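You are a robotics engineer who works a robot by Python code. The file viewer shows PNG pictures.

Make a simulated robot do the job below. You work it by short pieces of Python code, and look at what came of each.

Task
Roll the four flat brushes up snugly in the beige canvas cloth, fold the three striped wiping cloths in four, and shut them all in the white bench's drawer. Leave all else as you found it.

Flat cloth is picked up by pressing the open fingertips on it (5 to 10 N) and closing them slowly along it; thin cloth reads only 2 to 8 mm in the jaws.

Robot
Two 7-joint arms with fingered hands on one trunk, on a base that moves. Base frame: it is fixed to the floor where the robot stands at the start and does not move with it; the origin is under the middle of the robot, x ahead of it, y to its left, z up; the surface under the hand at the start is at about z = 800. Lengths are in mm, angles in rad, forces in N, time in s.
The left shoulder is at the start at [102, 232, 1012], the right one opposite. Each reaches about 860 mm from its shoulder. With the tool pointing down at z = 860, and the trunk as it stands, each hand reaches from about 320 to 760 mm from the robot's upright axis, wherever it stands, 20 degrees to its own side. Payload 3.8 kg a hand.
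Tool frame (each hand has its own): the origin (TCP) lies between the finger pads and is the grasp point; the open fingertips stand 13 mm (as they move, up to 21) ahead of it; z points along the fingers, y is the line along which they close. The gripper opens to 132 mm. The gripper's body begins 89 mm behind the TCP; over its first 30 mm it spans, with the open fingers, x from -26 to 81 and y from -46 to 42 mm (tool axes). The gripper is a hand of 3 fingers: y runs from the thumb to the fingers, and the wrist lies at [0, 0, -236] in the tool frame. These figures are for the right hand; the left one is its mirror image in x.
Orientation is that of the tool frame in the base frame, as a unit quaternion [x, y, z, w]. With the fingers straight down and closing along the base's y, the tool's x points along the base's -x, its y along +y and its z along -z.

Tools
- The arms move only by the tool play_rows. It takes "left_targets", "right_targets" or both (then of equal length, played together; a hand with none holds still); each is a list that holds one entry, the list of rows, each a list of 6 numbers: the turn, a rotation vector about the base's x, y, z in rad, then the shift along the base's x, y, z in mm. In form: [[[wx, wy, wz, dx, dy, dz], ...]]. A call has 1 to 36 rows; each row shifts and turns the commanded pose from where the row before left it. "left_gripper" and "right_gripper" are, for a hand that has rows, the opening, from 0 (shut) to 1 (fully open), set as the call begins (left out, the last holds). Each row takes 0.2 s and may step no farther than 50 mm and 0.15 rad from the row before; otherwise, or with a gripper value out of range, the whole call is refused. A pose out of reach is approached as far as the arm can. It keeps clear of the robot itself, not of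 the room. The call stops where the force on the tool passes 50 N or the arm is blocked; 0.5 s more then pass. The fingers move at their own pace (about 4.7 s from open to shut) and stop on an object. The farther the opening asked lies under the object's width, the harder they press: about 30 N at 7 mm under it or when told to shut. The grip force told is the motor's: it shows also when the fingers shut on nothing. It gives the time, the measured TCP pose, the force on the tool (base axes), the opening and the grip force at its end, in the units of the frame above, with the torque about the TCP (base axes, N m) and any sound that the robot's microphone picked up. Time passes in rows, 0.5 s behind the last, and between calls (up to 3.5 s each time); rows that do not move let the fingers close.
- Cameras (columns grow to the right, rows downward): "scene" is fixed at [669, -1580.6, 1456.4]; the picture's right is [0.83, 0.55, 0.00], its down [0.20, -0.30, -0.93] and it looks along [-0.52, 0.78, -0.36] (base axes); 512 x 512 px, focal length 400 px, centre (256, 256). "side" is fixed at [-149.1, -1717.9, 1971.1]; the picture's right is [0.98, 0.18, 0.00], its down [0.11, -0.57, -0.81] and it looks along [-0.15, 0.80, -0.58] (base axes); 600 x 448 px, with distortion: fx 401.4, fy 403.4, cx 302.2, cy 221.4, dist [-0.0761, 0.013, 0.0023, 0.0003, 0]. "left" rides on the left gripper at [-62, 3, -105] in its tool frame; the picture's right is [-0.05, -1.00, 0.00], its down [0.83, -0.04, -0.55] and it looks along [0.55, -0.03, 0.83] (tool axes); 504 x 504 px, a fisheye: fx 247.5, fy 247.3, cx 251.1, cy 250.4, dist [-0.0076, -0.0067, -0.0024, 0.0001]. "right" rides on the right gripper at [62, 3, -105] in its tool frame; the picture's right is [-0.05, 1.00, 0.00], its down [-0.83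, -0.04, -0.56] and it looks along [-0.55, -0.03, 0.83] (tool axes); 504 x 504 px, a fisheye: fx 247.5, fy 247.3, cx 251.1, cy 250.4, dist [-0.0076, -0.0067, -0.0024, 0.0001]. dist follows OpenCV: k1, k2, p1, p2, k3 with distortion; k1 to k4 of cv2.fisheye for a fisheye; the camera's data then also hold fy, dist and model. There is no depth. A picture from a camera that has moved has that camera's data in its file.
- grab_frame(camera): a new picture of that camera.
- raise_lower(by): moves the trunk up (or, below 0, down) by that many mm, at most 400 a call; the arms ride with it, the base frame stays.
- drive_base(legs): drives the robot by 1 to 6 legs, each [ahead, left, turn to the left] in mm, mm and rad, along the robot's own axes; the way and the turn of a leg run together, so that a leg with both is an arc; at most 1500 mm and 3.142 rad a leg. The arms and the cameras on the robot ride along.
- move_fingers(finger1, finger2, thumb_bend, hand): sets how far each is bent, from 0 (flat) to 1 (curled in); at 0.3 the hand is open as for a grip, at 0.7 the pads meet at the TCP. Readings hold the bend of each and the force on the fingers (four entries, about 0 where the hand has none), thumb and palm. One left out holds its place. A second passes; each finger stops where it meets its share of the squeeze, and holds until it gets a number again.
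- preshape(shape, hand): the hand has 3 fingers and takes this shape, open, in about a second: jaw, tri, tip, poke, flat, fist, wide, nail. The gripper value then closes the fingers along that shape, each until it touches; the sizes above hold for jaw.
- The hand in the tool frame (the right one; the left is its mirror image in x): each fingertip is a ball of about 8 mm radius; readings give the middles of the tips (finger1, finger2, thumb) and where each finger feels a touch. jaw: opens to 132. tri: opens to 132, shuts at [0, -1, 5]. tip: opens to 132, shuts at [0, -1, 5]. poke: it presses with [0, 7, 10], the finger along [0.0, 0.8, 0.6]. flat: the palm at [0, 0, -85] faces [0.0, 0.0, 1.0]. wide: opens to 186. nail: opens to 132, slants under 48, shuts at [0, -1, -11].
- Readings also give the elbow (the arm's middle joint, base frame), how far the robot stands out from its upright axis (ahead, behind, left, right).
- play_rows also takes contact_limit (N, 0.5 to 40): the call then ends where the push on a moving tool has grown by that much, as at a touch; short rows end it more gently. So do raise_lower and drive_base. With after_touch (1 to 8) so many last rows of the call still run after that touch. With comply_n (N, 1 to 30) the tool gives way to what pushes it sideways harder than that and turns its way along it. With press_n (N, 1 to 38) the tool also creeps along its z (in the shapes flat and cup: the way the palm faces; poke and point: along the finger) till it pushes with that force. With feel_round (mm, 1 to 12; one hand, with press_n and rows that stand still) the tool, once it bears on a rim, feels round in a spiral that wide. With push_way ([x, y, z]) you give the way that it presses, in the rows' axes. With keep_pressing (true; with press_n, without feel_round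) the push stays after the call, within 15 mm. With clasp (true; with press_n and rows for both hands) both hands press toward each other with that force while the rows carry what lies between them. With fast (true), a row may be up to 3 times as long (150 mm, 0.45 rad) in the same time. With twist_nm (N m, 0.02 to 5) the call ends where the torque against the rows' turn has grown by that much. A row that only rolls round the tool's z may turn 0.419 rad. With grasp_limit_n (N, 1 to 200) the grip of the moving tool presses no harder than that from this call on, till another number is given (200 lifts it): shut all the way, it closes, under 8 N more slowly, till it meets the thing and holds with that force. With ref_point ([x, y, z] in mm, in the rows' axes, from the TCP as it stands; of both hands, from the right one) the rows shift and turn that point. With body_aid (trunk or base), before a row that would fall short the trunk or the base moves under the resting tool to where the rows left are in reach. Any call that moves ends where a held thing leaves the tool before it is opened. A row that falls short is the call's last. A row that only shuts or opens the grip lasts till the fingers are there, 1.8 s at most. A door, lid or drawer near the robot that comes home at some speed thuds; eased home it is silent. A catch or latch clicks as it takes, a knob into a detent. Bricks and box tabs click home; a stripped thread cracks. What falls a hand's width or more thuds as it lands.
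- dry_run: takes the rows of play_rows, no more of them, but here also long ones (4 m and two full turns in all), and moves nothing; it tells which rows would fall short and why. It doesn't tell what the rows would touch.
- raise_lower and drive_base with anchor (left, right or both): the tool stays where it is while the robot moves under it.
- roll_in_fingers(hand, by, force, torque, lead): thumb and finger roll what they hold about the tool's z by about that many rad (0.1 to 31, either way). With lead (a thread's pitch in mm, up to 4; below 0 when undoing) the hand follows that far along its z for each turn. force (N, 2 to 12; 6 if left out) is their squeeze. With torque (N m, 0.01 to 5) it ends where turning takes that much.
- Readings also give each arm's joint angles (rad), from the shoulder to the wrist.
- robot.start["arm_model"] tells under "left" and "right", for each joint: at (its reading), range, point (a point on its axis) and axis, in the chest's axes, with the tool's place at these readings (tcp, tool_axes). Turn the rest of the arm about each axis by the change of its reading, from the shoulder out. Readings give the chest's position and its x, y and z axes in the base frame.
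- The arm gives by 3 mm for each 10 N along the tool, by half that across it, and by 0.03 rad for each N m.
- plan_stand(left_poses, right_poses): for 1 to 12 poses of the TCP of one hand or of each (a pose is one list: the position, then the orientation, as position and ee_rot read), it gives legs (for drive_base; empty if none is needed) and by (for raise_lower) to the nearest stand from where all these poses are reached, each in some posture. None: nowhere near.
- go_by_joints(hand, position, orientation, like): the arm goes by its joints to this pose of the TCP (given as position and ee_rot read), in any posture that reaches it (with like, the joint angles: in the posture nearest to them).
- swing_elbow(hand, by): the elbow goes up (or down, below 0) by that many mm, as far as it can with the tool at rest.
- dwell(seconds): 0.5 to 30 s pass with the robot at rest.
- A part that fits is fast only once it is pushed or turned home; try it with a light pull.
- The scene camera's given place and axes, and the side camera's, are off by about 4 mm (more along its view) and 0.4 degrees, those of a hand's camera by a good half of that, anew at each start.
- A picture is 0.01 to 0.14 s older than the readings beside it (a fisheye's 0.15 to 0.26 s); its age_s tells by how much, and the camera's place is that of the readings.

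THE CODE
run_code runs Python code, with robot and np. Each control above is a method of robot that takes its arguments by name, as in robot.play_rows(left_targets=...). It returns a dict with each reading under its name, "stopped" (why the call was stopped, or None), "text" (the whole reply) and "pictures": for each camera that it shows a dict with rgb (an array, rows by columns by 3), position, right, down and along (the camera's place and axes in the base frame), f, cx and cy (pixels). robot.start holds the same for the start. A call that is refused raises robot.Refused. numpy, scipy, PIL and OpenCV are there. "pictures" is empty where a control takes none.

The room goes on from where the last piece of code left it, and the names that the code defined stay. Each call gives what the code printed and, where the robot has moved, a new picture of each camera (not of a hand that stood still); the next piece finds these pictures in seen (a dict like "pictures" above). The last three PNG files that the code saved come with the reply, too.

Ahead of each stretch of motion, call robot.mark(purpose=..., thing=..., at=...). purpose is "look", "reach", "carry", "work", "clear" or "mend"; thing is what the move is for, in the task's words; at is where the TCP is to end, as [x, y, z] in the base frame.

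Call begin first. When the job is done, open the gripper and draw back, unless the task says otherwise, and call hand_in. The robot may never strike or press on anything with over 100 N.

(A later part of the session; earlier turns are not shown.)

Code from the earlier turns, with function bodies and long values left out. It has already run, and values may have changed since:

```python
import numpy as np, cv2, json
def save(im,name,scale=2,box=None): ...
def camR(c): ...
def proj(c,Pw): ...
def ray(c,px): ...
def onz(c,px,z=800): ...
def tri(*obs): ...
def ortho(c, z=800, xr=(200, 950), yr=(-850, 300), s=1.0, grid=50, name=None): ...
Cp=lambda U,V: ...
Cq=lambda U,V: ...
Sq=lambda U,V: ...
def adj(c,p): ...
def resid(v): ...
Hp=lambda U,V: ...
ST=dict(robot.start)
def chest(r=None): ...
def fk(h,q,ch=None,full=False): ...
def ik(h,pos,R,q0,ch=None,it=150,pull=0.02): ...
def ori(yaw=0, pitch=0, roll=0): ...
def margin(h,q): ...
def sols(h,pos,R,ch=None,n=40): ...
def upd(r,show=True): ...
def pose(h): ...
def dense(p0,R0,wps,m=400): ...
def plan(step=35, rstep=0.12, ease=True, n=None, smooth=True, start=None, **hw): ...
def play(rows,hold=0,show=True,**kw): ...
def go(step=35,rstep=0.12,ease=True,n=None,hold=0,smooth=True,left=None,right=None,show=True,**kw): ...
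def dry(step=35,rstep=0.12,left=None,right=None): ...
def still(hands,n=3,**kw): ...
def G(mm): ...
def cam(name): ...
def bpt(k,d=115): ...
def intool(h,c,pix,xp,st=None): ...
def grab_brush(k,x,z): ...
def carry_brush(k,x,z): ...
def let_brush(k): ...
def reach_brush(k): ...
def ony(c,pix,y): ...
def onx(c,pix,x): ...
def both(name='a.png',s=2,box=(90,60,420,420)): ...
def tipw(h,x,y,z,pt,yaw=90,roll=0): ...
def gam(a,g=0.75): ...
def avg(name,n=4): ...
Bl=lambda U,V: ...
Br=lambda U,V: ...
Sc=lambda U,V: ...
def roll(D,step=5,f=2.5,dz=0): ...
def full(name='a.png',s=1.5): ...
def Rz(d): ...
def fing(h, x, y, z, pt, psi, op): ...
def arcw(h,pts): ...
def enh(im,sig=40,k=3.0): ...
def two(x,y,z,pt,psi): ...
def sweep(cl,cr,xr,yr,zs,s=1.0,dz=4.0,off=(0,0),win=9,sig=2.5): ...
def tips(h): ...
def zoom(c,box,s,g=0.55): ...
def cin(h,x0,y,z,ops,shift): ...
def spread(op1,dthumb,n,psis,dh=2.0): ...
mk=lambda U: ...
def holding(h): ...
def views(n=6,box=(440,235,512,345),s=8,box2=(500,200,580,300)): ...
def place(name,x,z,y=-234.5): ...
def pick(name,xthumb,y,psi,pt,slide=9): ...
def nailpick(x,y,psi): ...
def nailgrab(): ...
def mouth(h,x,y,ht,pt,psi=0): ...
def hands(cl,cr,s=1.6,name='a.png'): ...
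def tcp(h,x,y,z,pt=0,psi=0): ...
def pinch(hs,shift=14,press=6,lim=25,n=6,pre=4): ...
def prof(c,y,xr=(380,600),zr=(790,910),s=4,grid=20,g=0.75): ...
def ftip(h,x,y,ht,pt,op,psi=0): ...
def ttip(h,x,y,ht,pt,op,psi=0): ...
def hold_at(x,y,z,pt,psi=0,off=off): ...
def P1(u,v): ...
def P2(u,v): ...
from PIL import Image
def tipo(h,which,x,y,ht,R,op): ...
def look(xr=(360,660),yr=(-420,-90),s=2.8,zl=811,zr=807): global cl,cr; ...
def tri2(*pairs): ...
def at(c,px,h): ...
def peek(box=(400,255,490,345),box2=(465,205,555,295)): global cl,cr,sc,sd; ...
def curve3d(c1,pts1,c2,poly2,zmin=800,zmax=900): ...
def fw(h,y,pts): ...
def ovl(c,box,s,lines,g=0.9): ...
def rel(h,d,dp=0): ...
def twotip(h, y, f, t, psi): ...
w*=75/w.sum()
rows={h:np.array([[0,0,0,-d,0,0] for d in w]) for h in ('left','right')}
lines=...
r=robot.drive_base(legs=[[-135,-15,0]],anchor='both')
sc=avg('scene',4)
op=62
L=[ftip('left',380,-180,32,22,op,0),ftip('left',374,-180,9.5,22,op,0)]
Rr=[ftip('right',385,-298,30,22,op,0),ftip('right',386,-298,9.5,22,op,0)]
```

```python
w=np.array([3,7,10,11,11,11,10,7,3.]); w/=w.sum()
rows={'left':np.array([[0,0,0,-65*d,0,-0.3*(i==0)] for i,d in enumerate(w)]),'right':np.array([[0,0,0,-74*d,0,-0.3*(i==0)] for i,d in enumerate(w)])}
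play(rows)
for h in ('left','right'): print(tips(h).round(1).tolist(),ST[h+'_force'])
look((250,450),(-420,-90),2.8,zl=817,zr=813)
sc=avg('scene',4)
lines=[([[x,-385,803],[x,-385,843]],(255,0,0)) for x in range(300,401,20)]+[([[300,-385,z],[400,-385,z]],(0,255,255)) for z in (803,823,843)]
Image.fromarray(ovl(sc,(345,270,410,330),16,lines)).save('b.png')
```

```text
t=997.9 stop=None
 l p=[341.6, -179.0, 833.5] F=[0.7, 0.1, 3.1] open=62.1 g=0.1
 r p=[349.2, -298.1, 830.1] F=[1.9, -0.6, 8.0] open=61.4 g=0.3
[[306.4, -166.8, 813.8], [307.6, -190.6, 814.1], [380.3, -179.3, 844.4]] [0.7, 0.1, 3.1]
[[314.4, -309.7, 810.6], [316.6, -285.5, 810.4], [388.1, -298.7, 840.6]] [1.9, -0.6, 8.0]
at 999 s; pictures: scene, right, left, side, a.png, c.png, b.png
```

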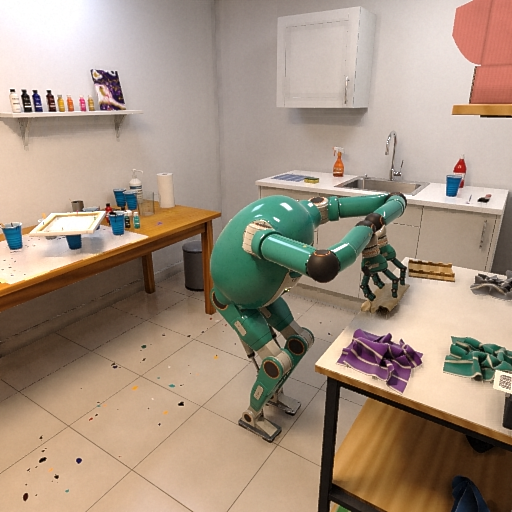

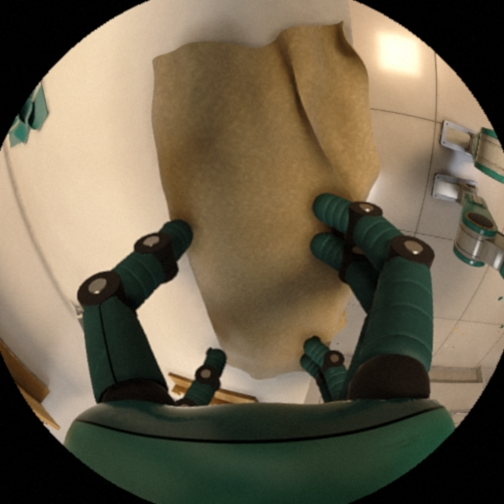

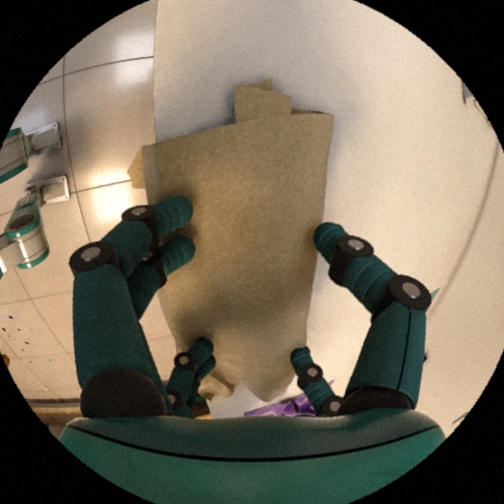

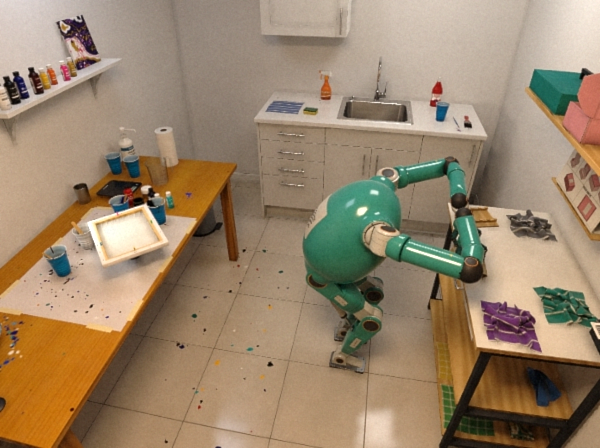

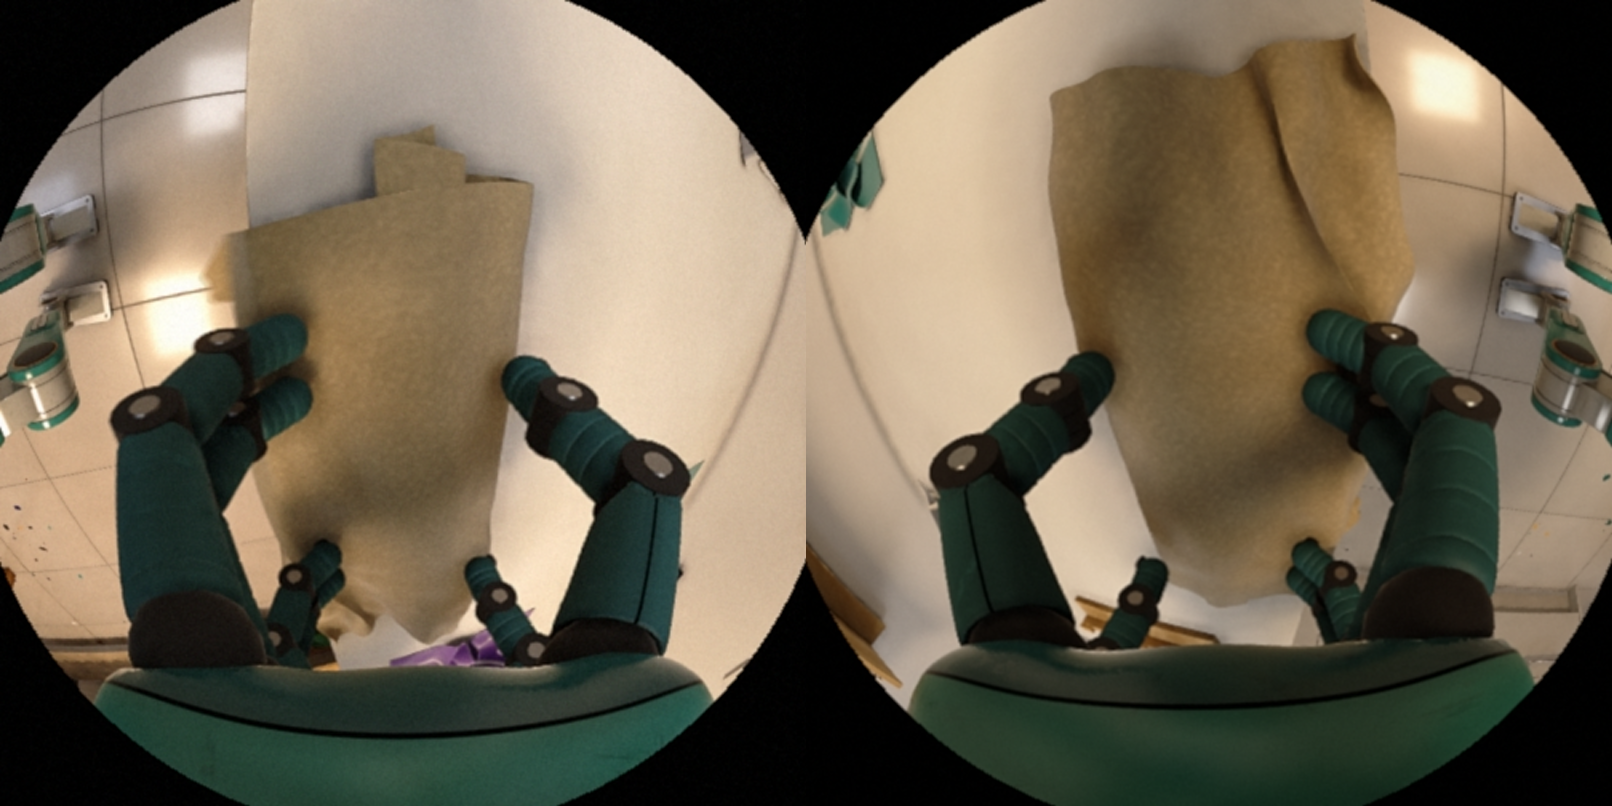

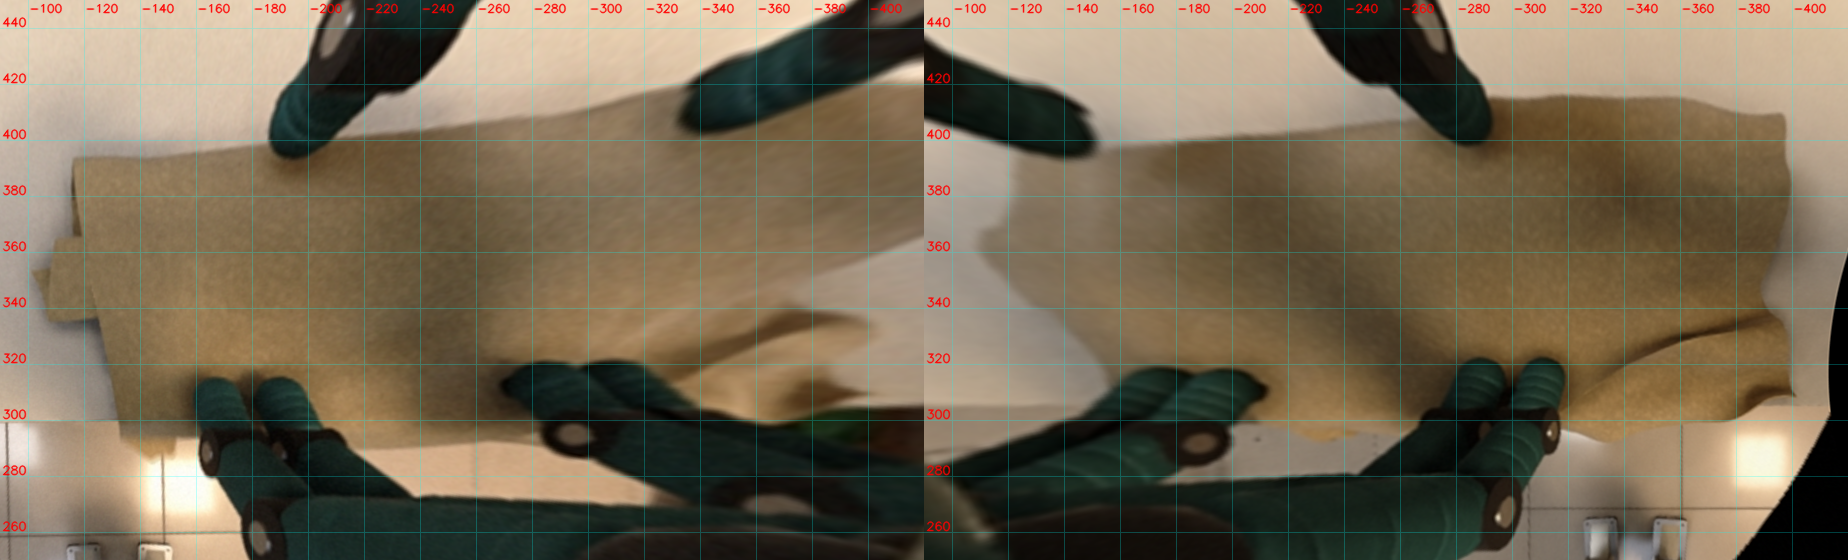

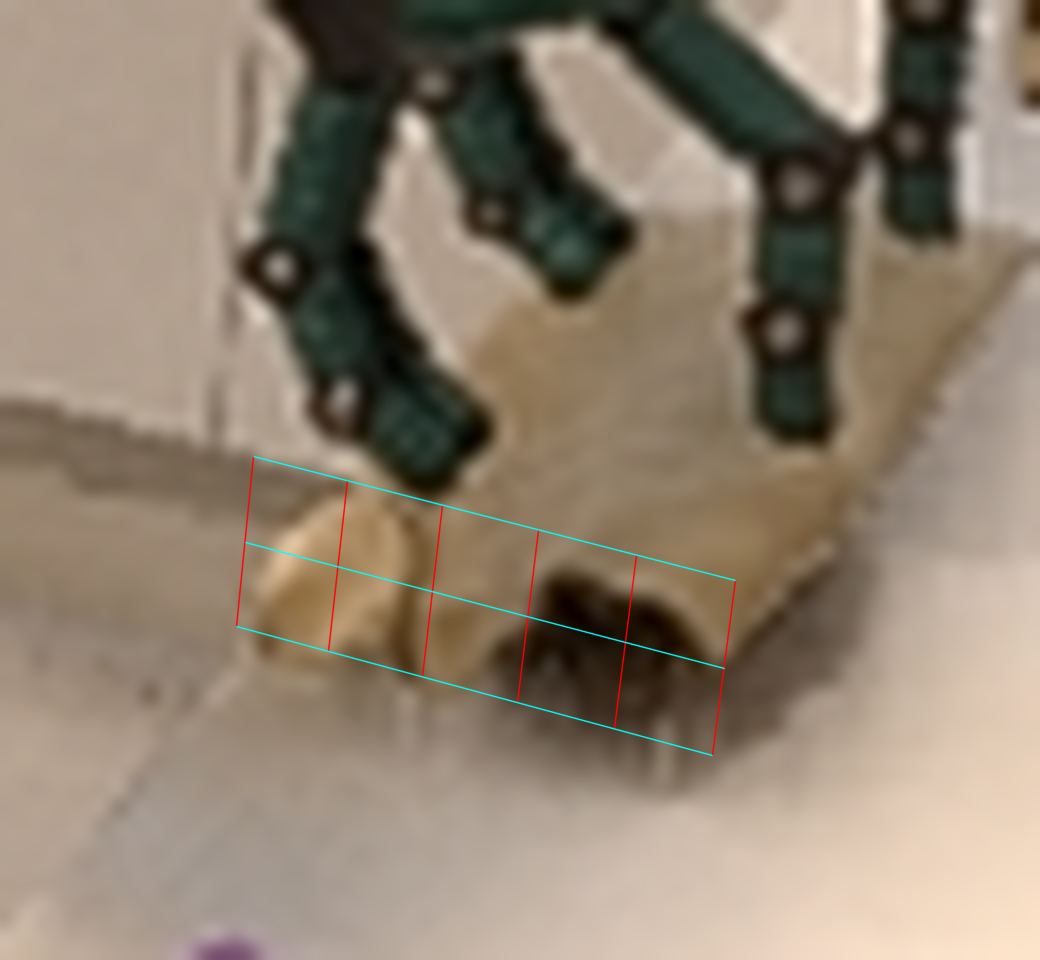

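```python
robot.mark(purpose='work',thing='canvas roll (scoop over the edge)',at=[349,-298,808])
op=92
EL,ER=302.5,305.5   # edge, right frame
L=[ftip('left',EL+2,-179,7.3,22,op,0)]; Rr=[ftip('right',ER+3,-298,7.5,22,op,0)]
go(left=L,right=Rr,n=6,ease=False,left_gripper=G(op),right_gripper=G(op),show=False)
for h in ('left','right'): print(tips(h).round(1).tolist(),ST[h+'_force'])
pts=[(-2,7.2,22),(-5.5,5.2,22),(-7.6,0.5,22),(-7.8,-6,22),(-7.8,-13,21)]
L=[ftip('left',EL+x,-179,z,p,op,0) for x,z,p in pts]; Rr=[ftip('right',ER+x,-298,z,p,op,0) for x,z,p in pts]
go(left=L,right=Rr,n=9,smooth=False)
for h in ('left','right'): print(tips(h).round(1).tolist(),ST[h+'_force'])
look((250,450),(-420,-90),2.8,zl=817,zr=813)
sc=avg('scene',4)
Image.fromarray(ovl(sc,(345,270,410,330),16,lines)).save('b.png')
```

```text
[[298.7, -168.7, 813.7], [299.3, -192.3, 814.1], [401.3, -179.1, 856.0]] [-3.4, 0.0, 3.6]
[[299.8, -309.7, 808.1], [300.6, -285.7, 808.3], [405.5, -297.7, 849.3]] [-6.3, -0.8, 4.4]
t=1004.4 stop=None
 l p=[342.1, -178.1, 816.9] F=[-2.7, -0.4, 1.2] open=94.2 g=0.1
 r p=[347.1, -298.0, 812.6] F=[-6.9, -0.5, 1.6] open=94.7 g=0.0
[[292.7, -166.0, 791.7], [292.7, -190.2, 792.2], [395.1, -177.9, 833.4]] [-2.7, -0.4, 1.2]
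[[297.2, -309.6, 787.0], [297.3, -286.7, 787.1], [400.0, -298.3, 828.8]] [-6.9, -0.5, 1.6]
at 1005 s; pictures: scene, right, left, side, a.png, c.png, b.png
```

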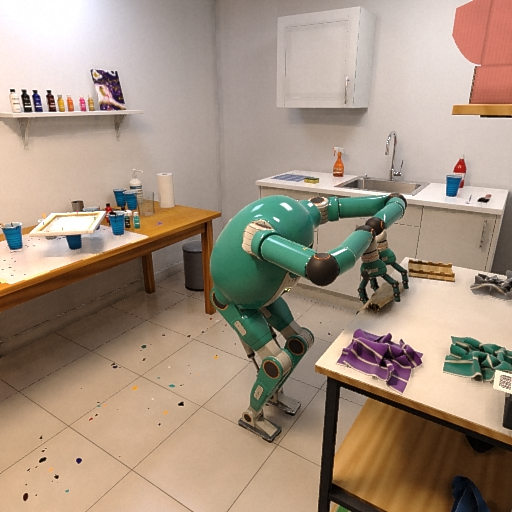

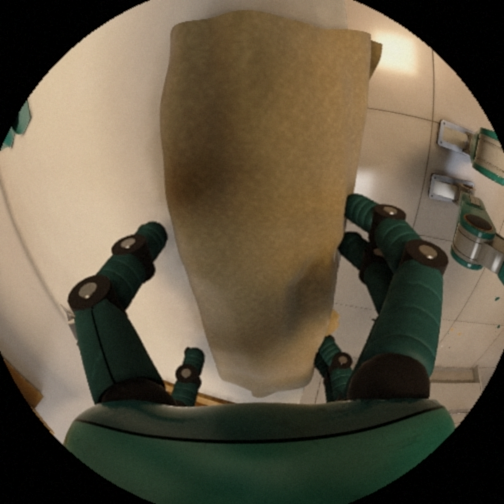

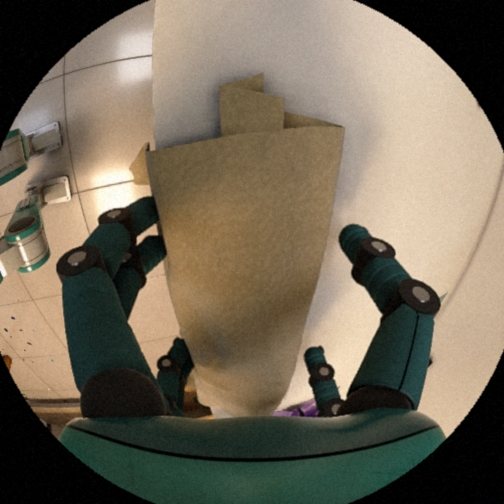

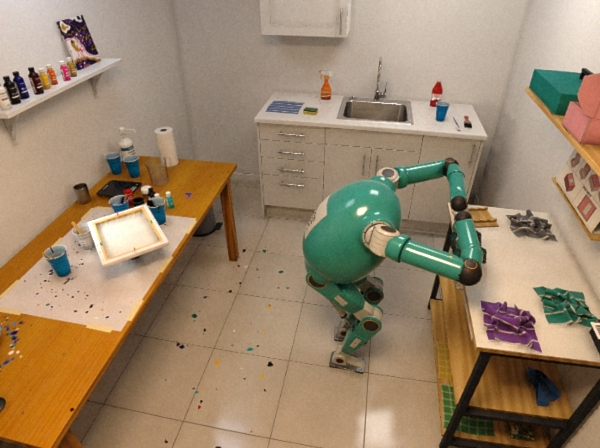

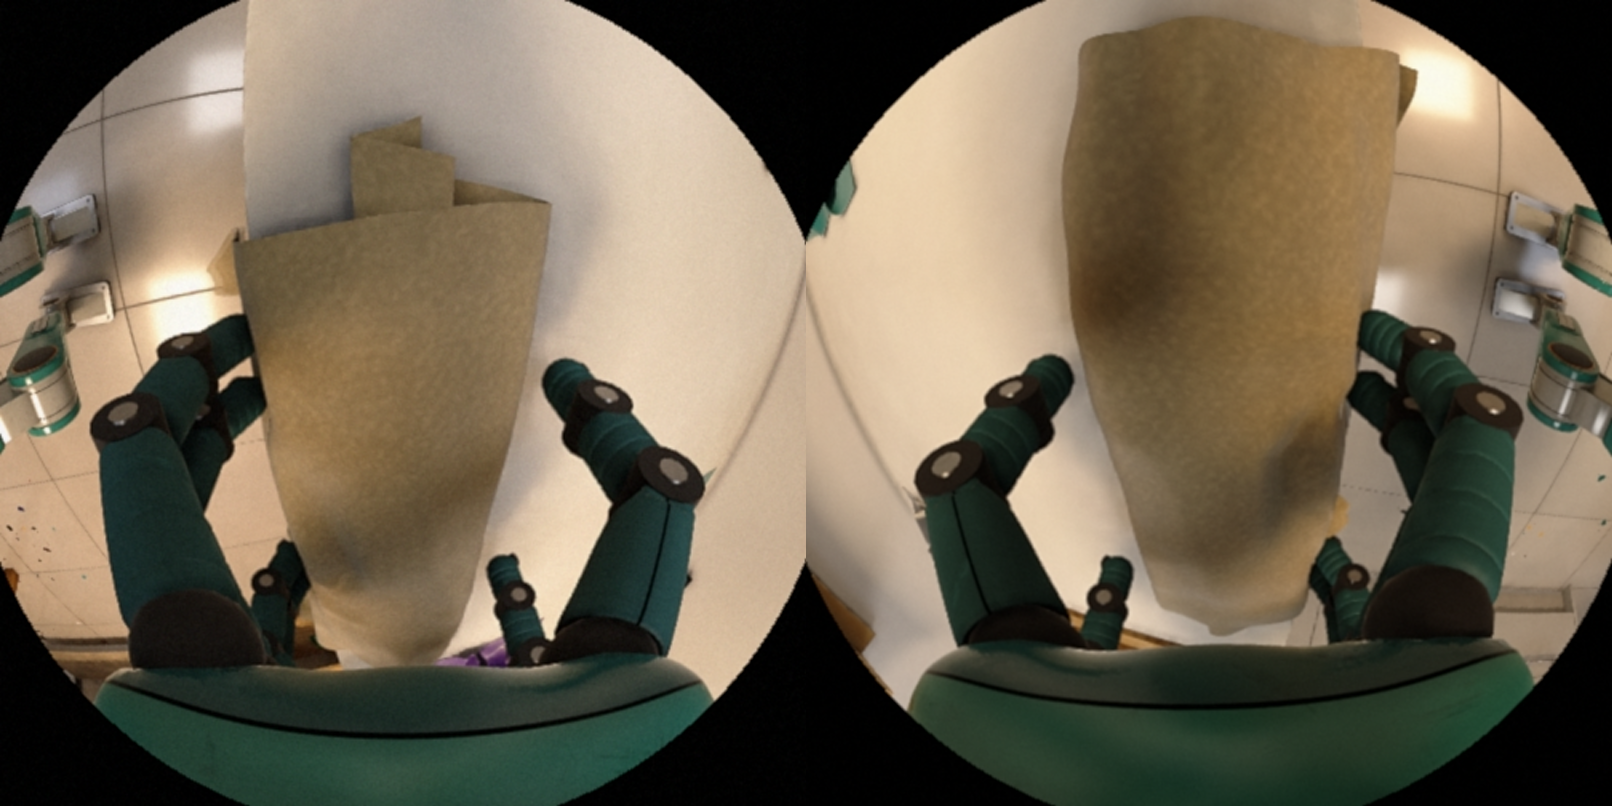

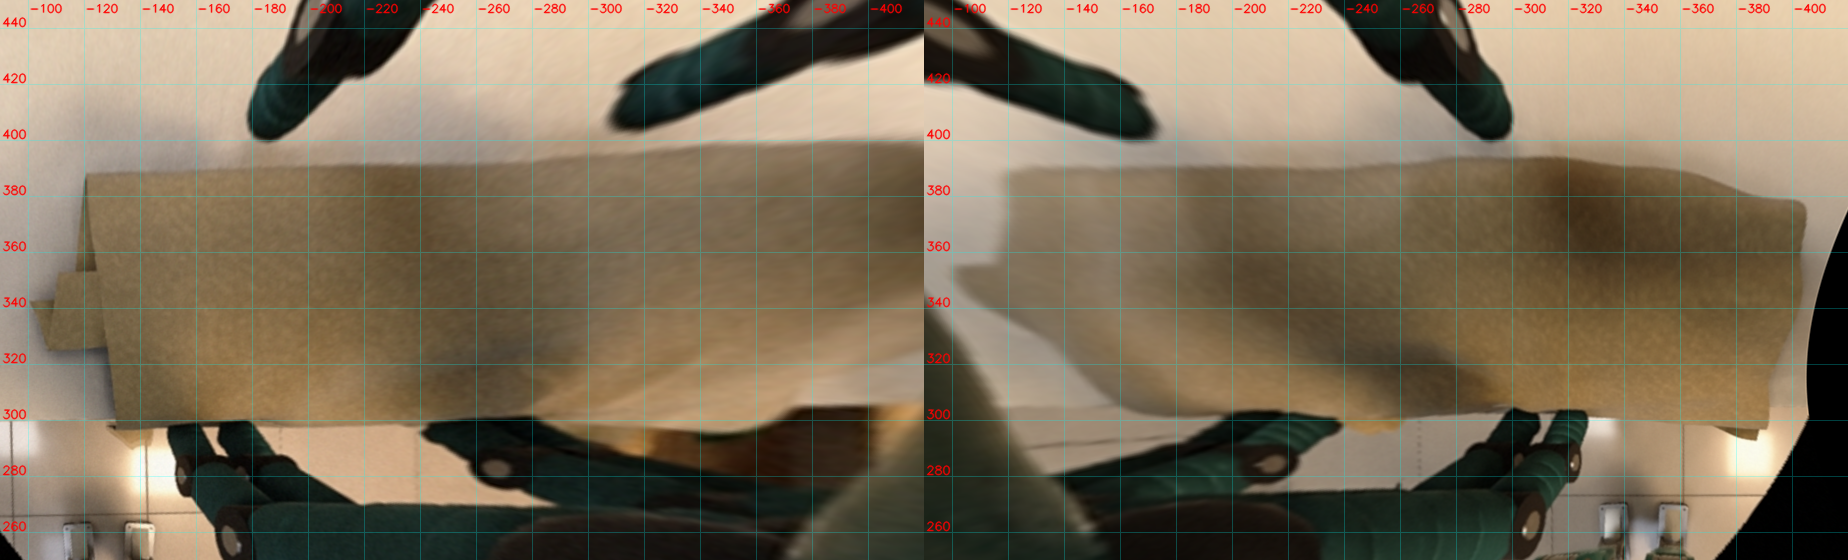

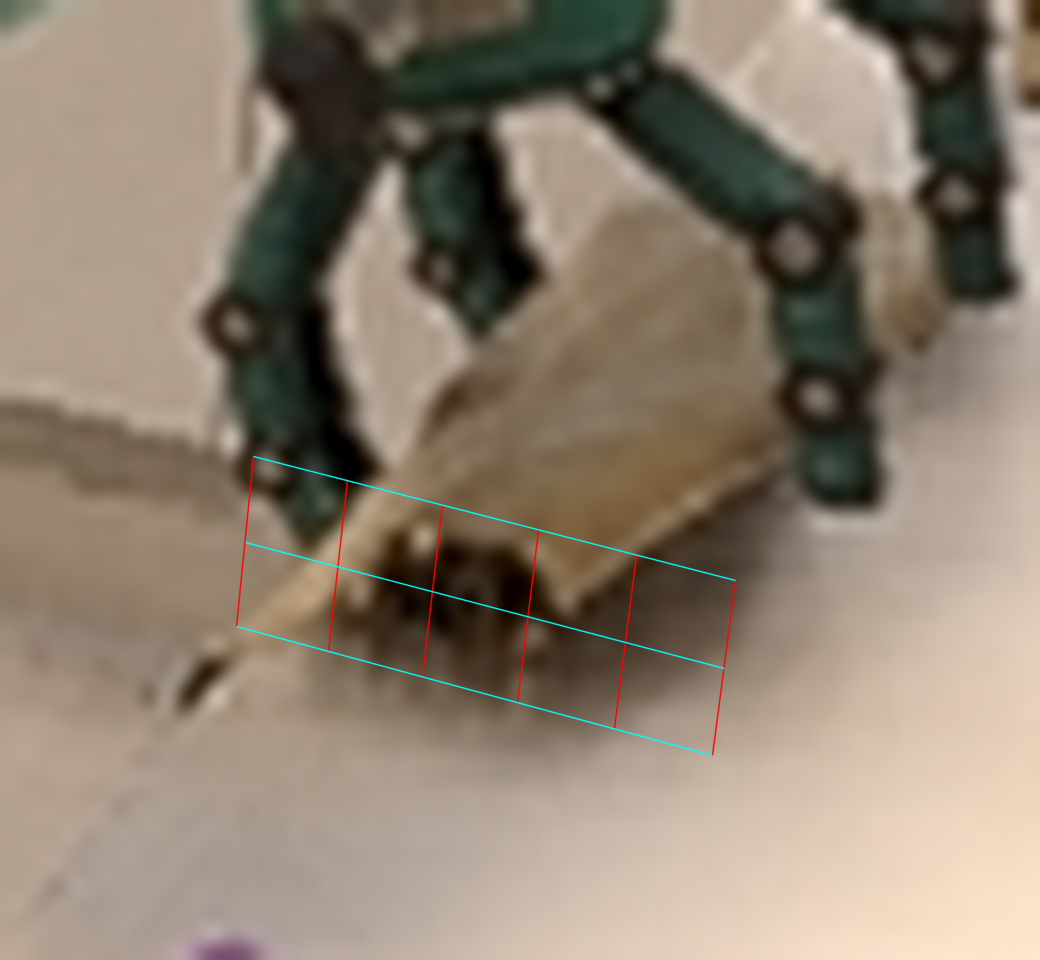

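```python
def scoop(h,y,fx,fz,D,tz=8.8):
    pt=np.degrees(np.arcsin((tz-fz)/D))-np.degrees(0.8/D)
    return ftip(h,fx,y,fz,pt,D-16.8,0)
FL,FR=EL-7.8,ER-8.4
go(left=[scoop('left',-178,FL,-13,110.5,10)],right=[scoop('right',-298,FR,-13,110.5,10)],n=4,show=False)
for h in ('left','right'): print(tips(h).round(1).tolist(),ST[h+'_force'])
DL,DR=62,69
L=[scoop('left',-178,FL-0.5,-13,d,9.5) for d in np.linspace(110,DL,5)[1:]]
Rr=[scoop('right',-298,FR-0.5,-13,d,9.5) for d in np.linspace(110,DR,5)[1:]]
go(left=L,right=Rr,n=7,ease=False,smooth=False,hold=2,left_gripper=G(DL-16.8),right_gripper=G(DR-16.8),grasp_limit_n=10)
for h in ('left','right'): print(tips(h).round(1).tolist(),ST[h+'_force'])
look((250,450),(-420,-90),2.8,zl=817,zr=813)
sc=avg('scene',4)
Image.fromarray(ovl(sc,(345,270,410,330),16,lines)).save('b.png')
```

```text
[[292.2, -166.5, 793.6], [292.4, -190.7, 794.0], [399.2, -177.8, 817.8]] [-3.1, 0.7, 1.2]
[[297.2, -310.2, 788.5], [296.8, -286.5, 788.2], [403.7, -298.1, 812.5]] [-9.1, 0.0, -1.1]
t=1008.7 stop=None
 l p=[318.2, -178.3, 809.0] F=[-4.6, 0.0, 2.5] open=38.1 g=1.6
 r p=[331.4, -298.2, 806.0] F=[-2.4, -0.4, 0.0] open=50.7 g=8.7
[[289.1, -166.3, 793.5], [293.9, -190.6, 794.6], [338.6, -178.6, 813.5]] [-4.6, 0.0, 2.5]
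[[296.8, -310.0, 788.6], [297.4, -285.7, 789.0], [358.0, -298.0, 812.1]] [-2.4, -0.4, 0.0]
at 1010 s; pictures: scene, right, left, side, a.png, c.png, b.png
```

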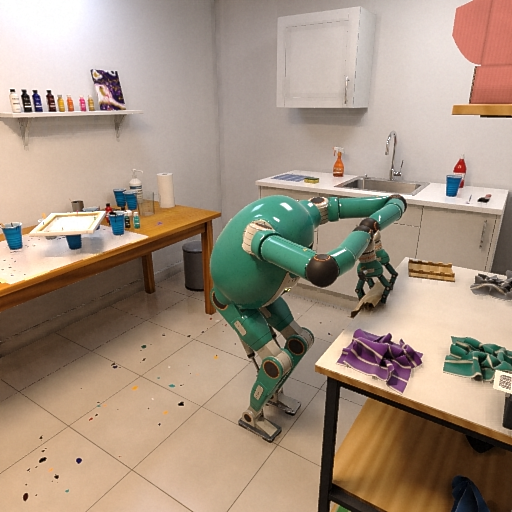

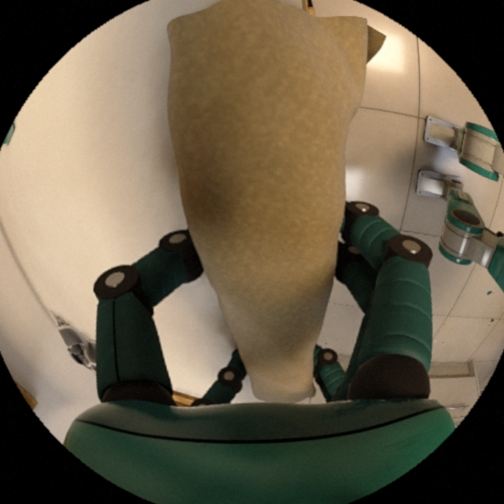

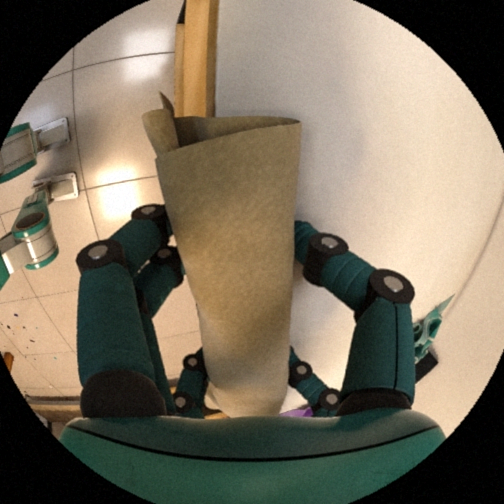

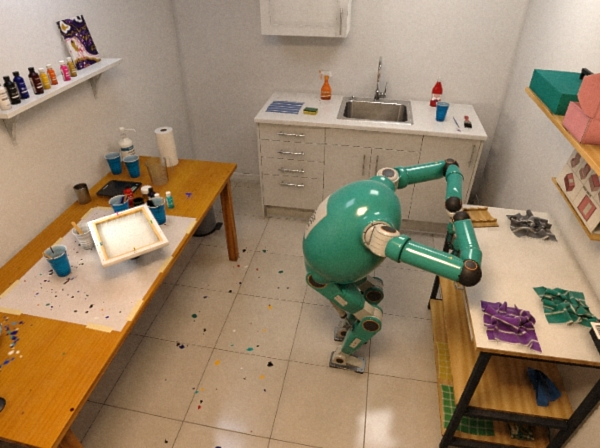

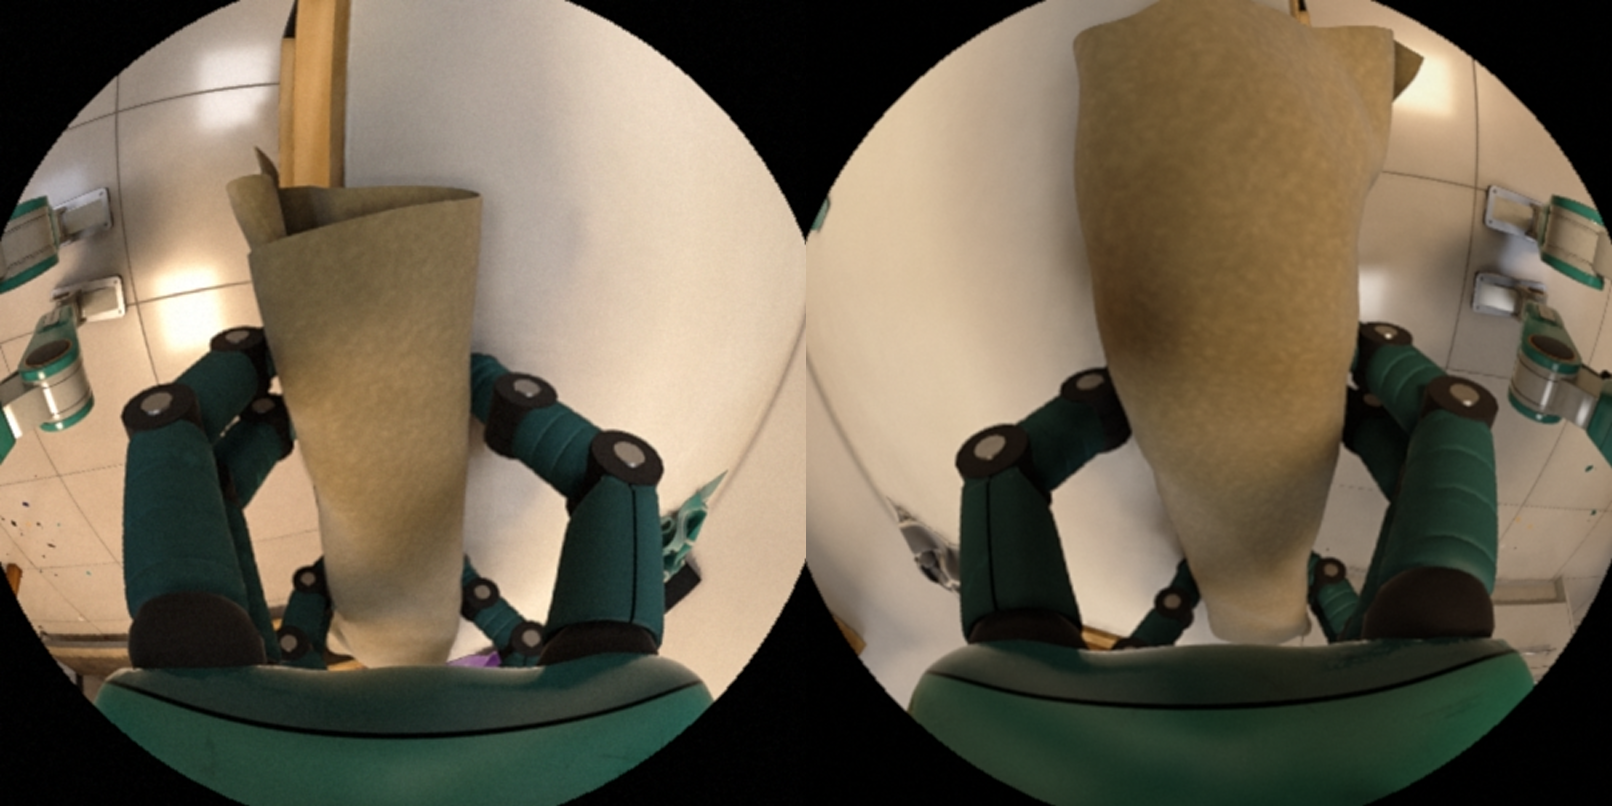

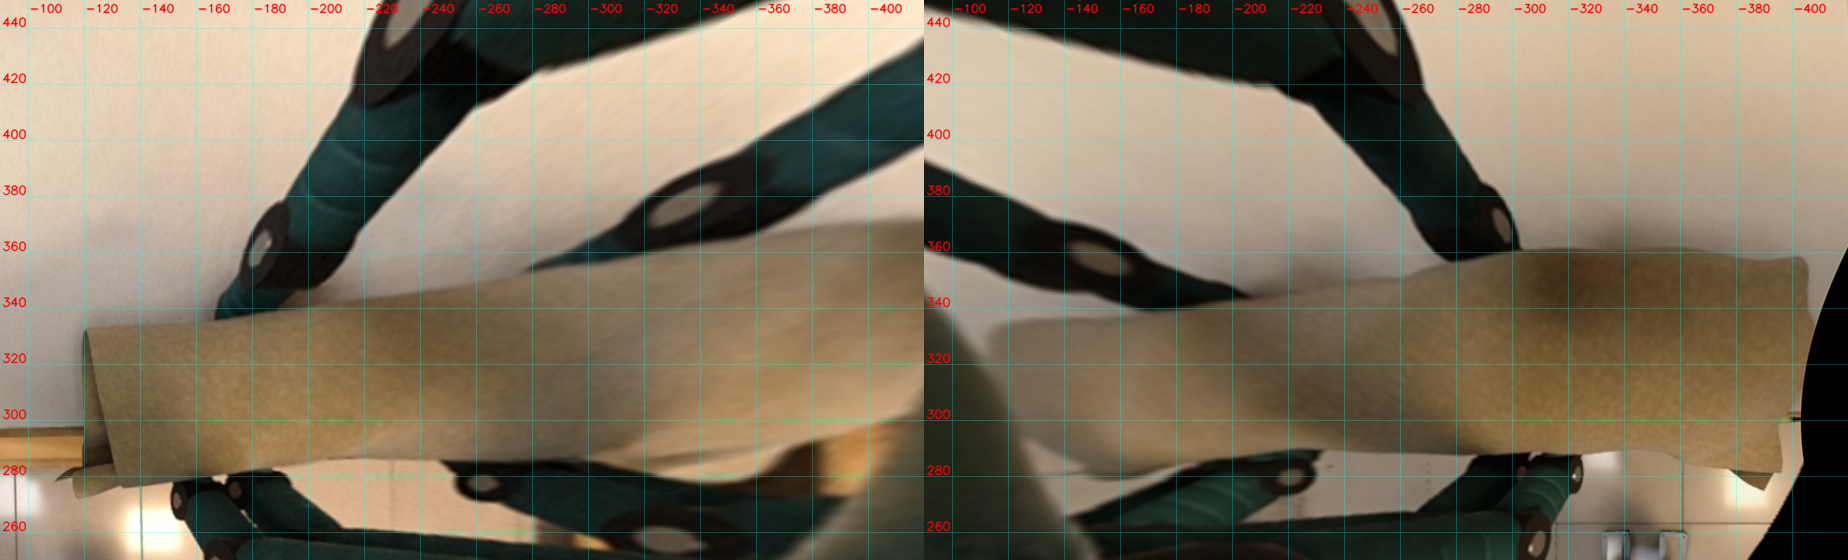

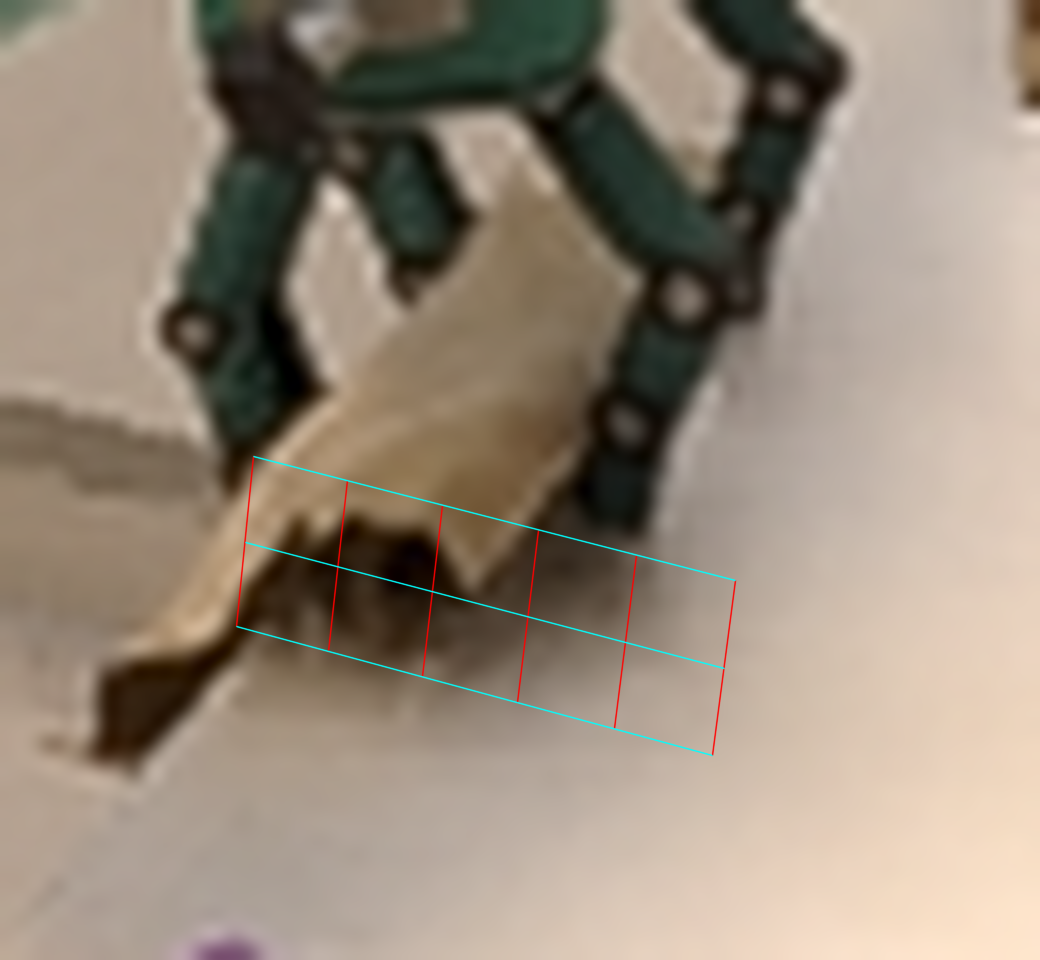

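```python
DL,DR=31,33
L=[scoop('left',-178,FL-1.5,z,d,9.5) for z,d in ((-13,46),(-12,40),(-11,35),(-10,DL))]
Rr=[scoop('right',-298,FR-1,z,d,9.5) for z,d in ((-13,57),(-13,48),(-12,40),(-11,DR))]
go(left=L,right=Rr,n=6,ease=False,smooth=False,hold=3,left_gripper=G(DL-16.8),right_gripper=G(DR-16.8),grasp_limit_n=10)
for h in ('left','right'): print(tips(h).round(1).tolist(),ST[h+'_force'],ST[h+'_finger forces'])
look((230,430),(-420,-90),2.8,zl=817,zr=813)
sc=avg('scene',4)
Image.fromarray(ovl(sc,(335,270,400,330),16,lines)).save('b.png')
```

```text
t=1011.9 stop=None
 l p=[300.5, -178.2, 809.4] F=[-1.5, 0.2, 1.2] open=13.4 g=4.3
 r p=[307.1, -297.8, 805.8] F=[-0.5, -0.6, 0.0] open=18.0 g=4.7
[[288.3, -165.9, 795.7], [293.1, -190.6, 798.7], [310.2, -177.9, 812.9]] [-1.5, 0.2, 1.2] [0.0, 0.1, 0.1, 0.1, 0.3, 0.0]
[[294.1, -309.6, 790.7], [295.0, -285.6, 791.6], [315.3, -298.2, 809.8]] [-0.5, -0.6, 0.0] [0.1, 0.0, 0.0, 0.0, 0.8, 0.0]
at 1012 s; pictures: scene, right, left, side, a.png, c.png, b.png
```

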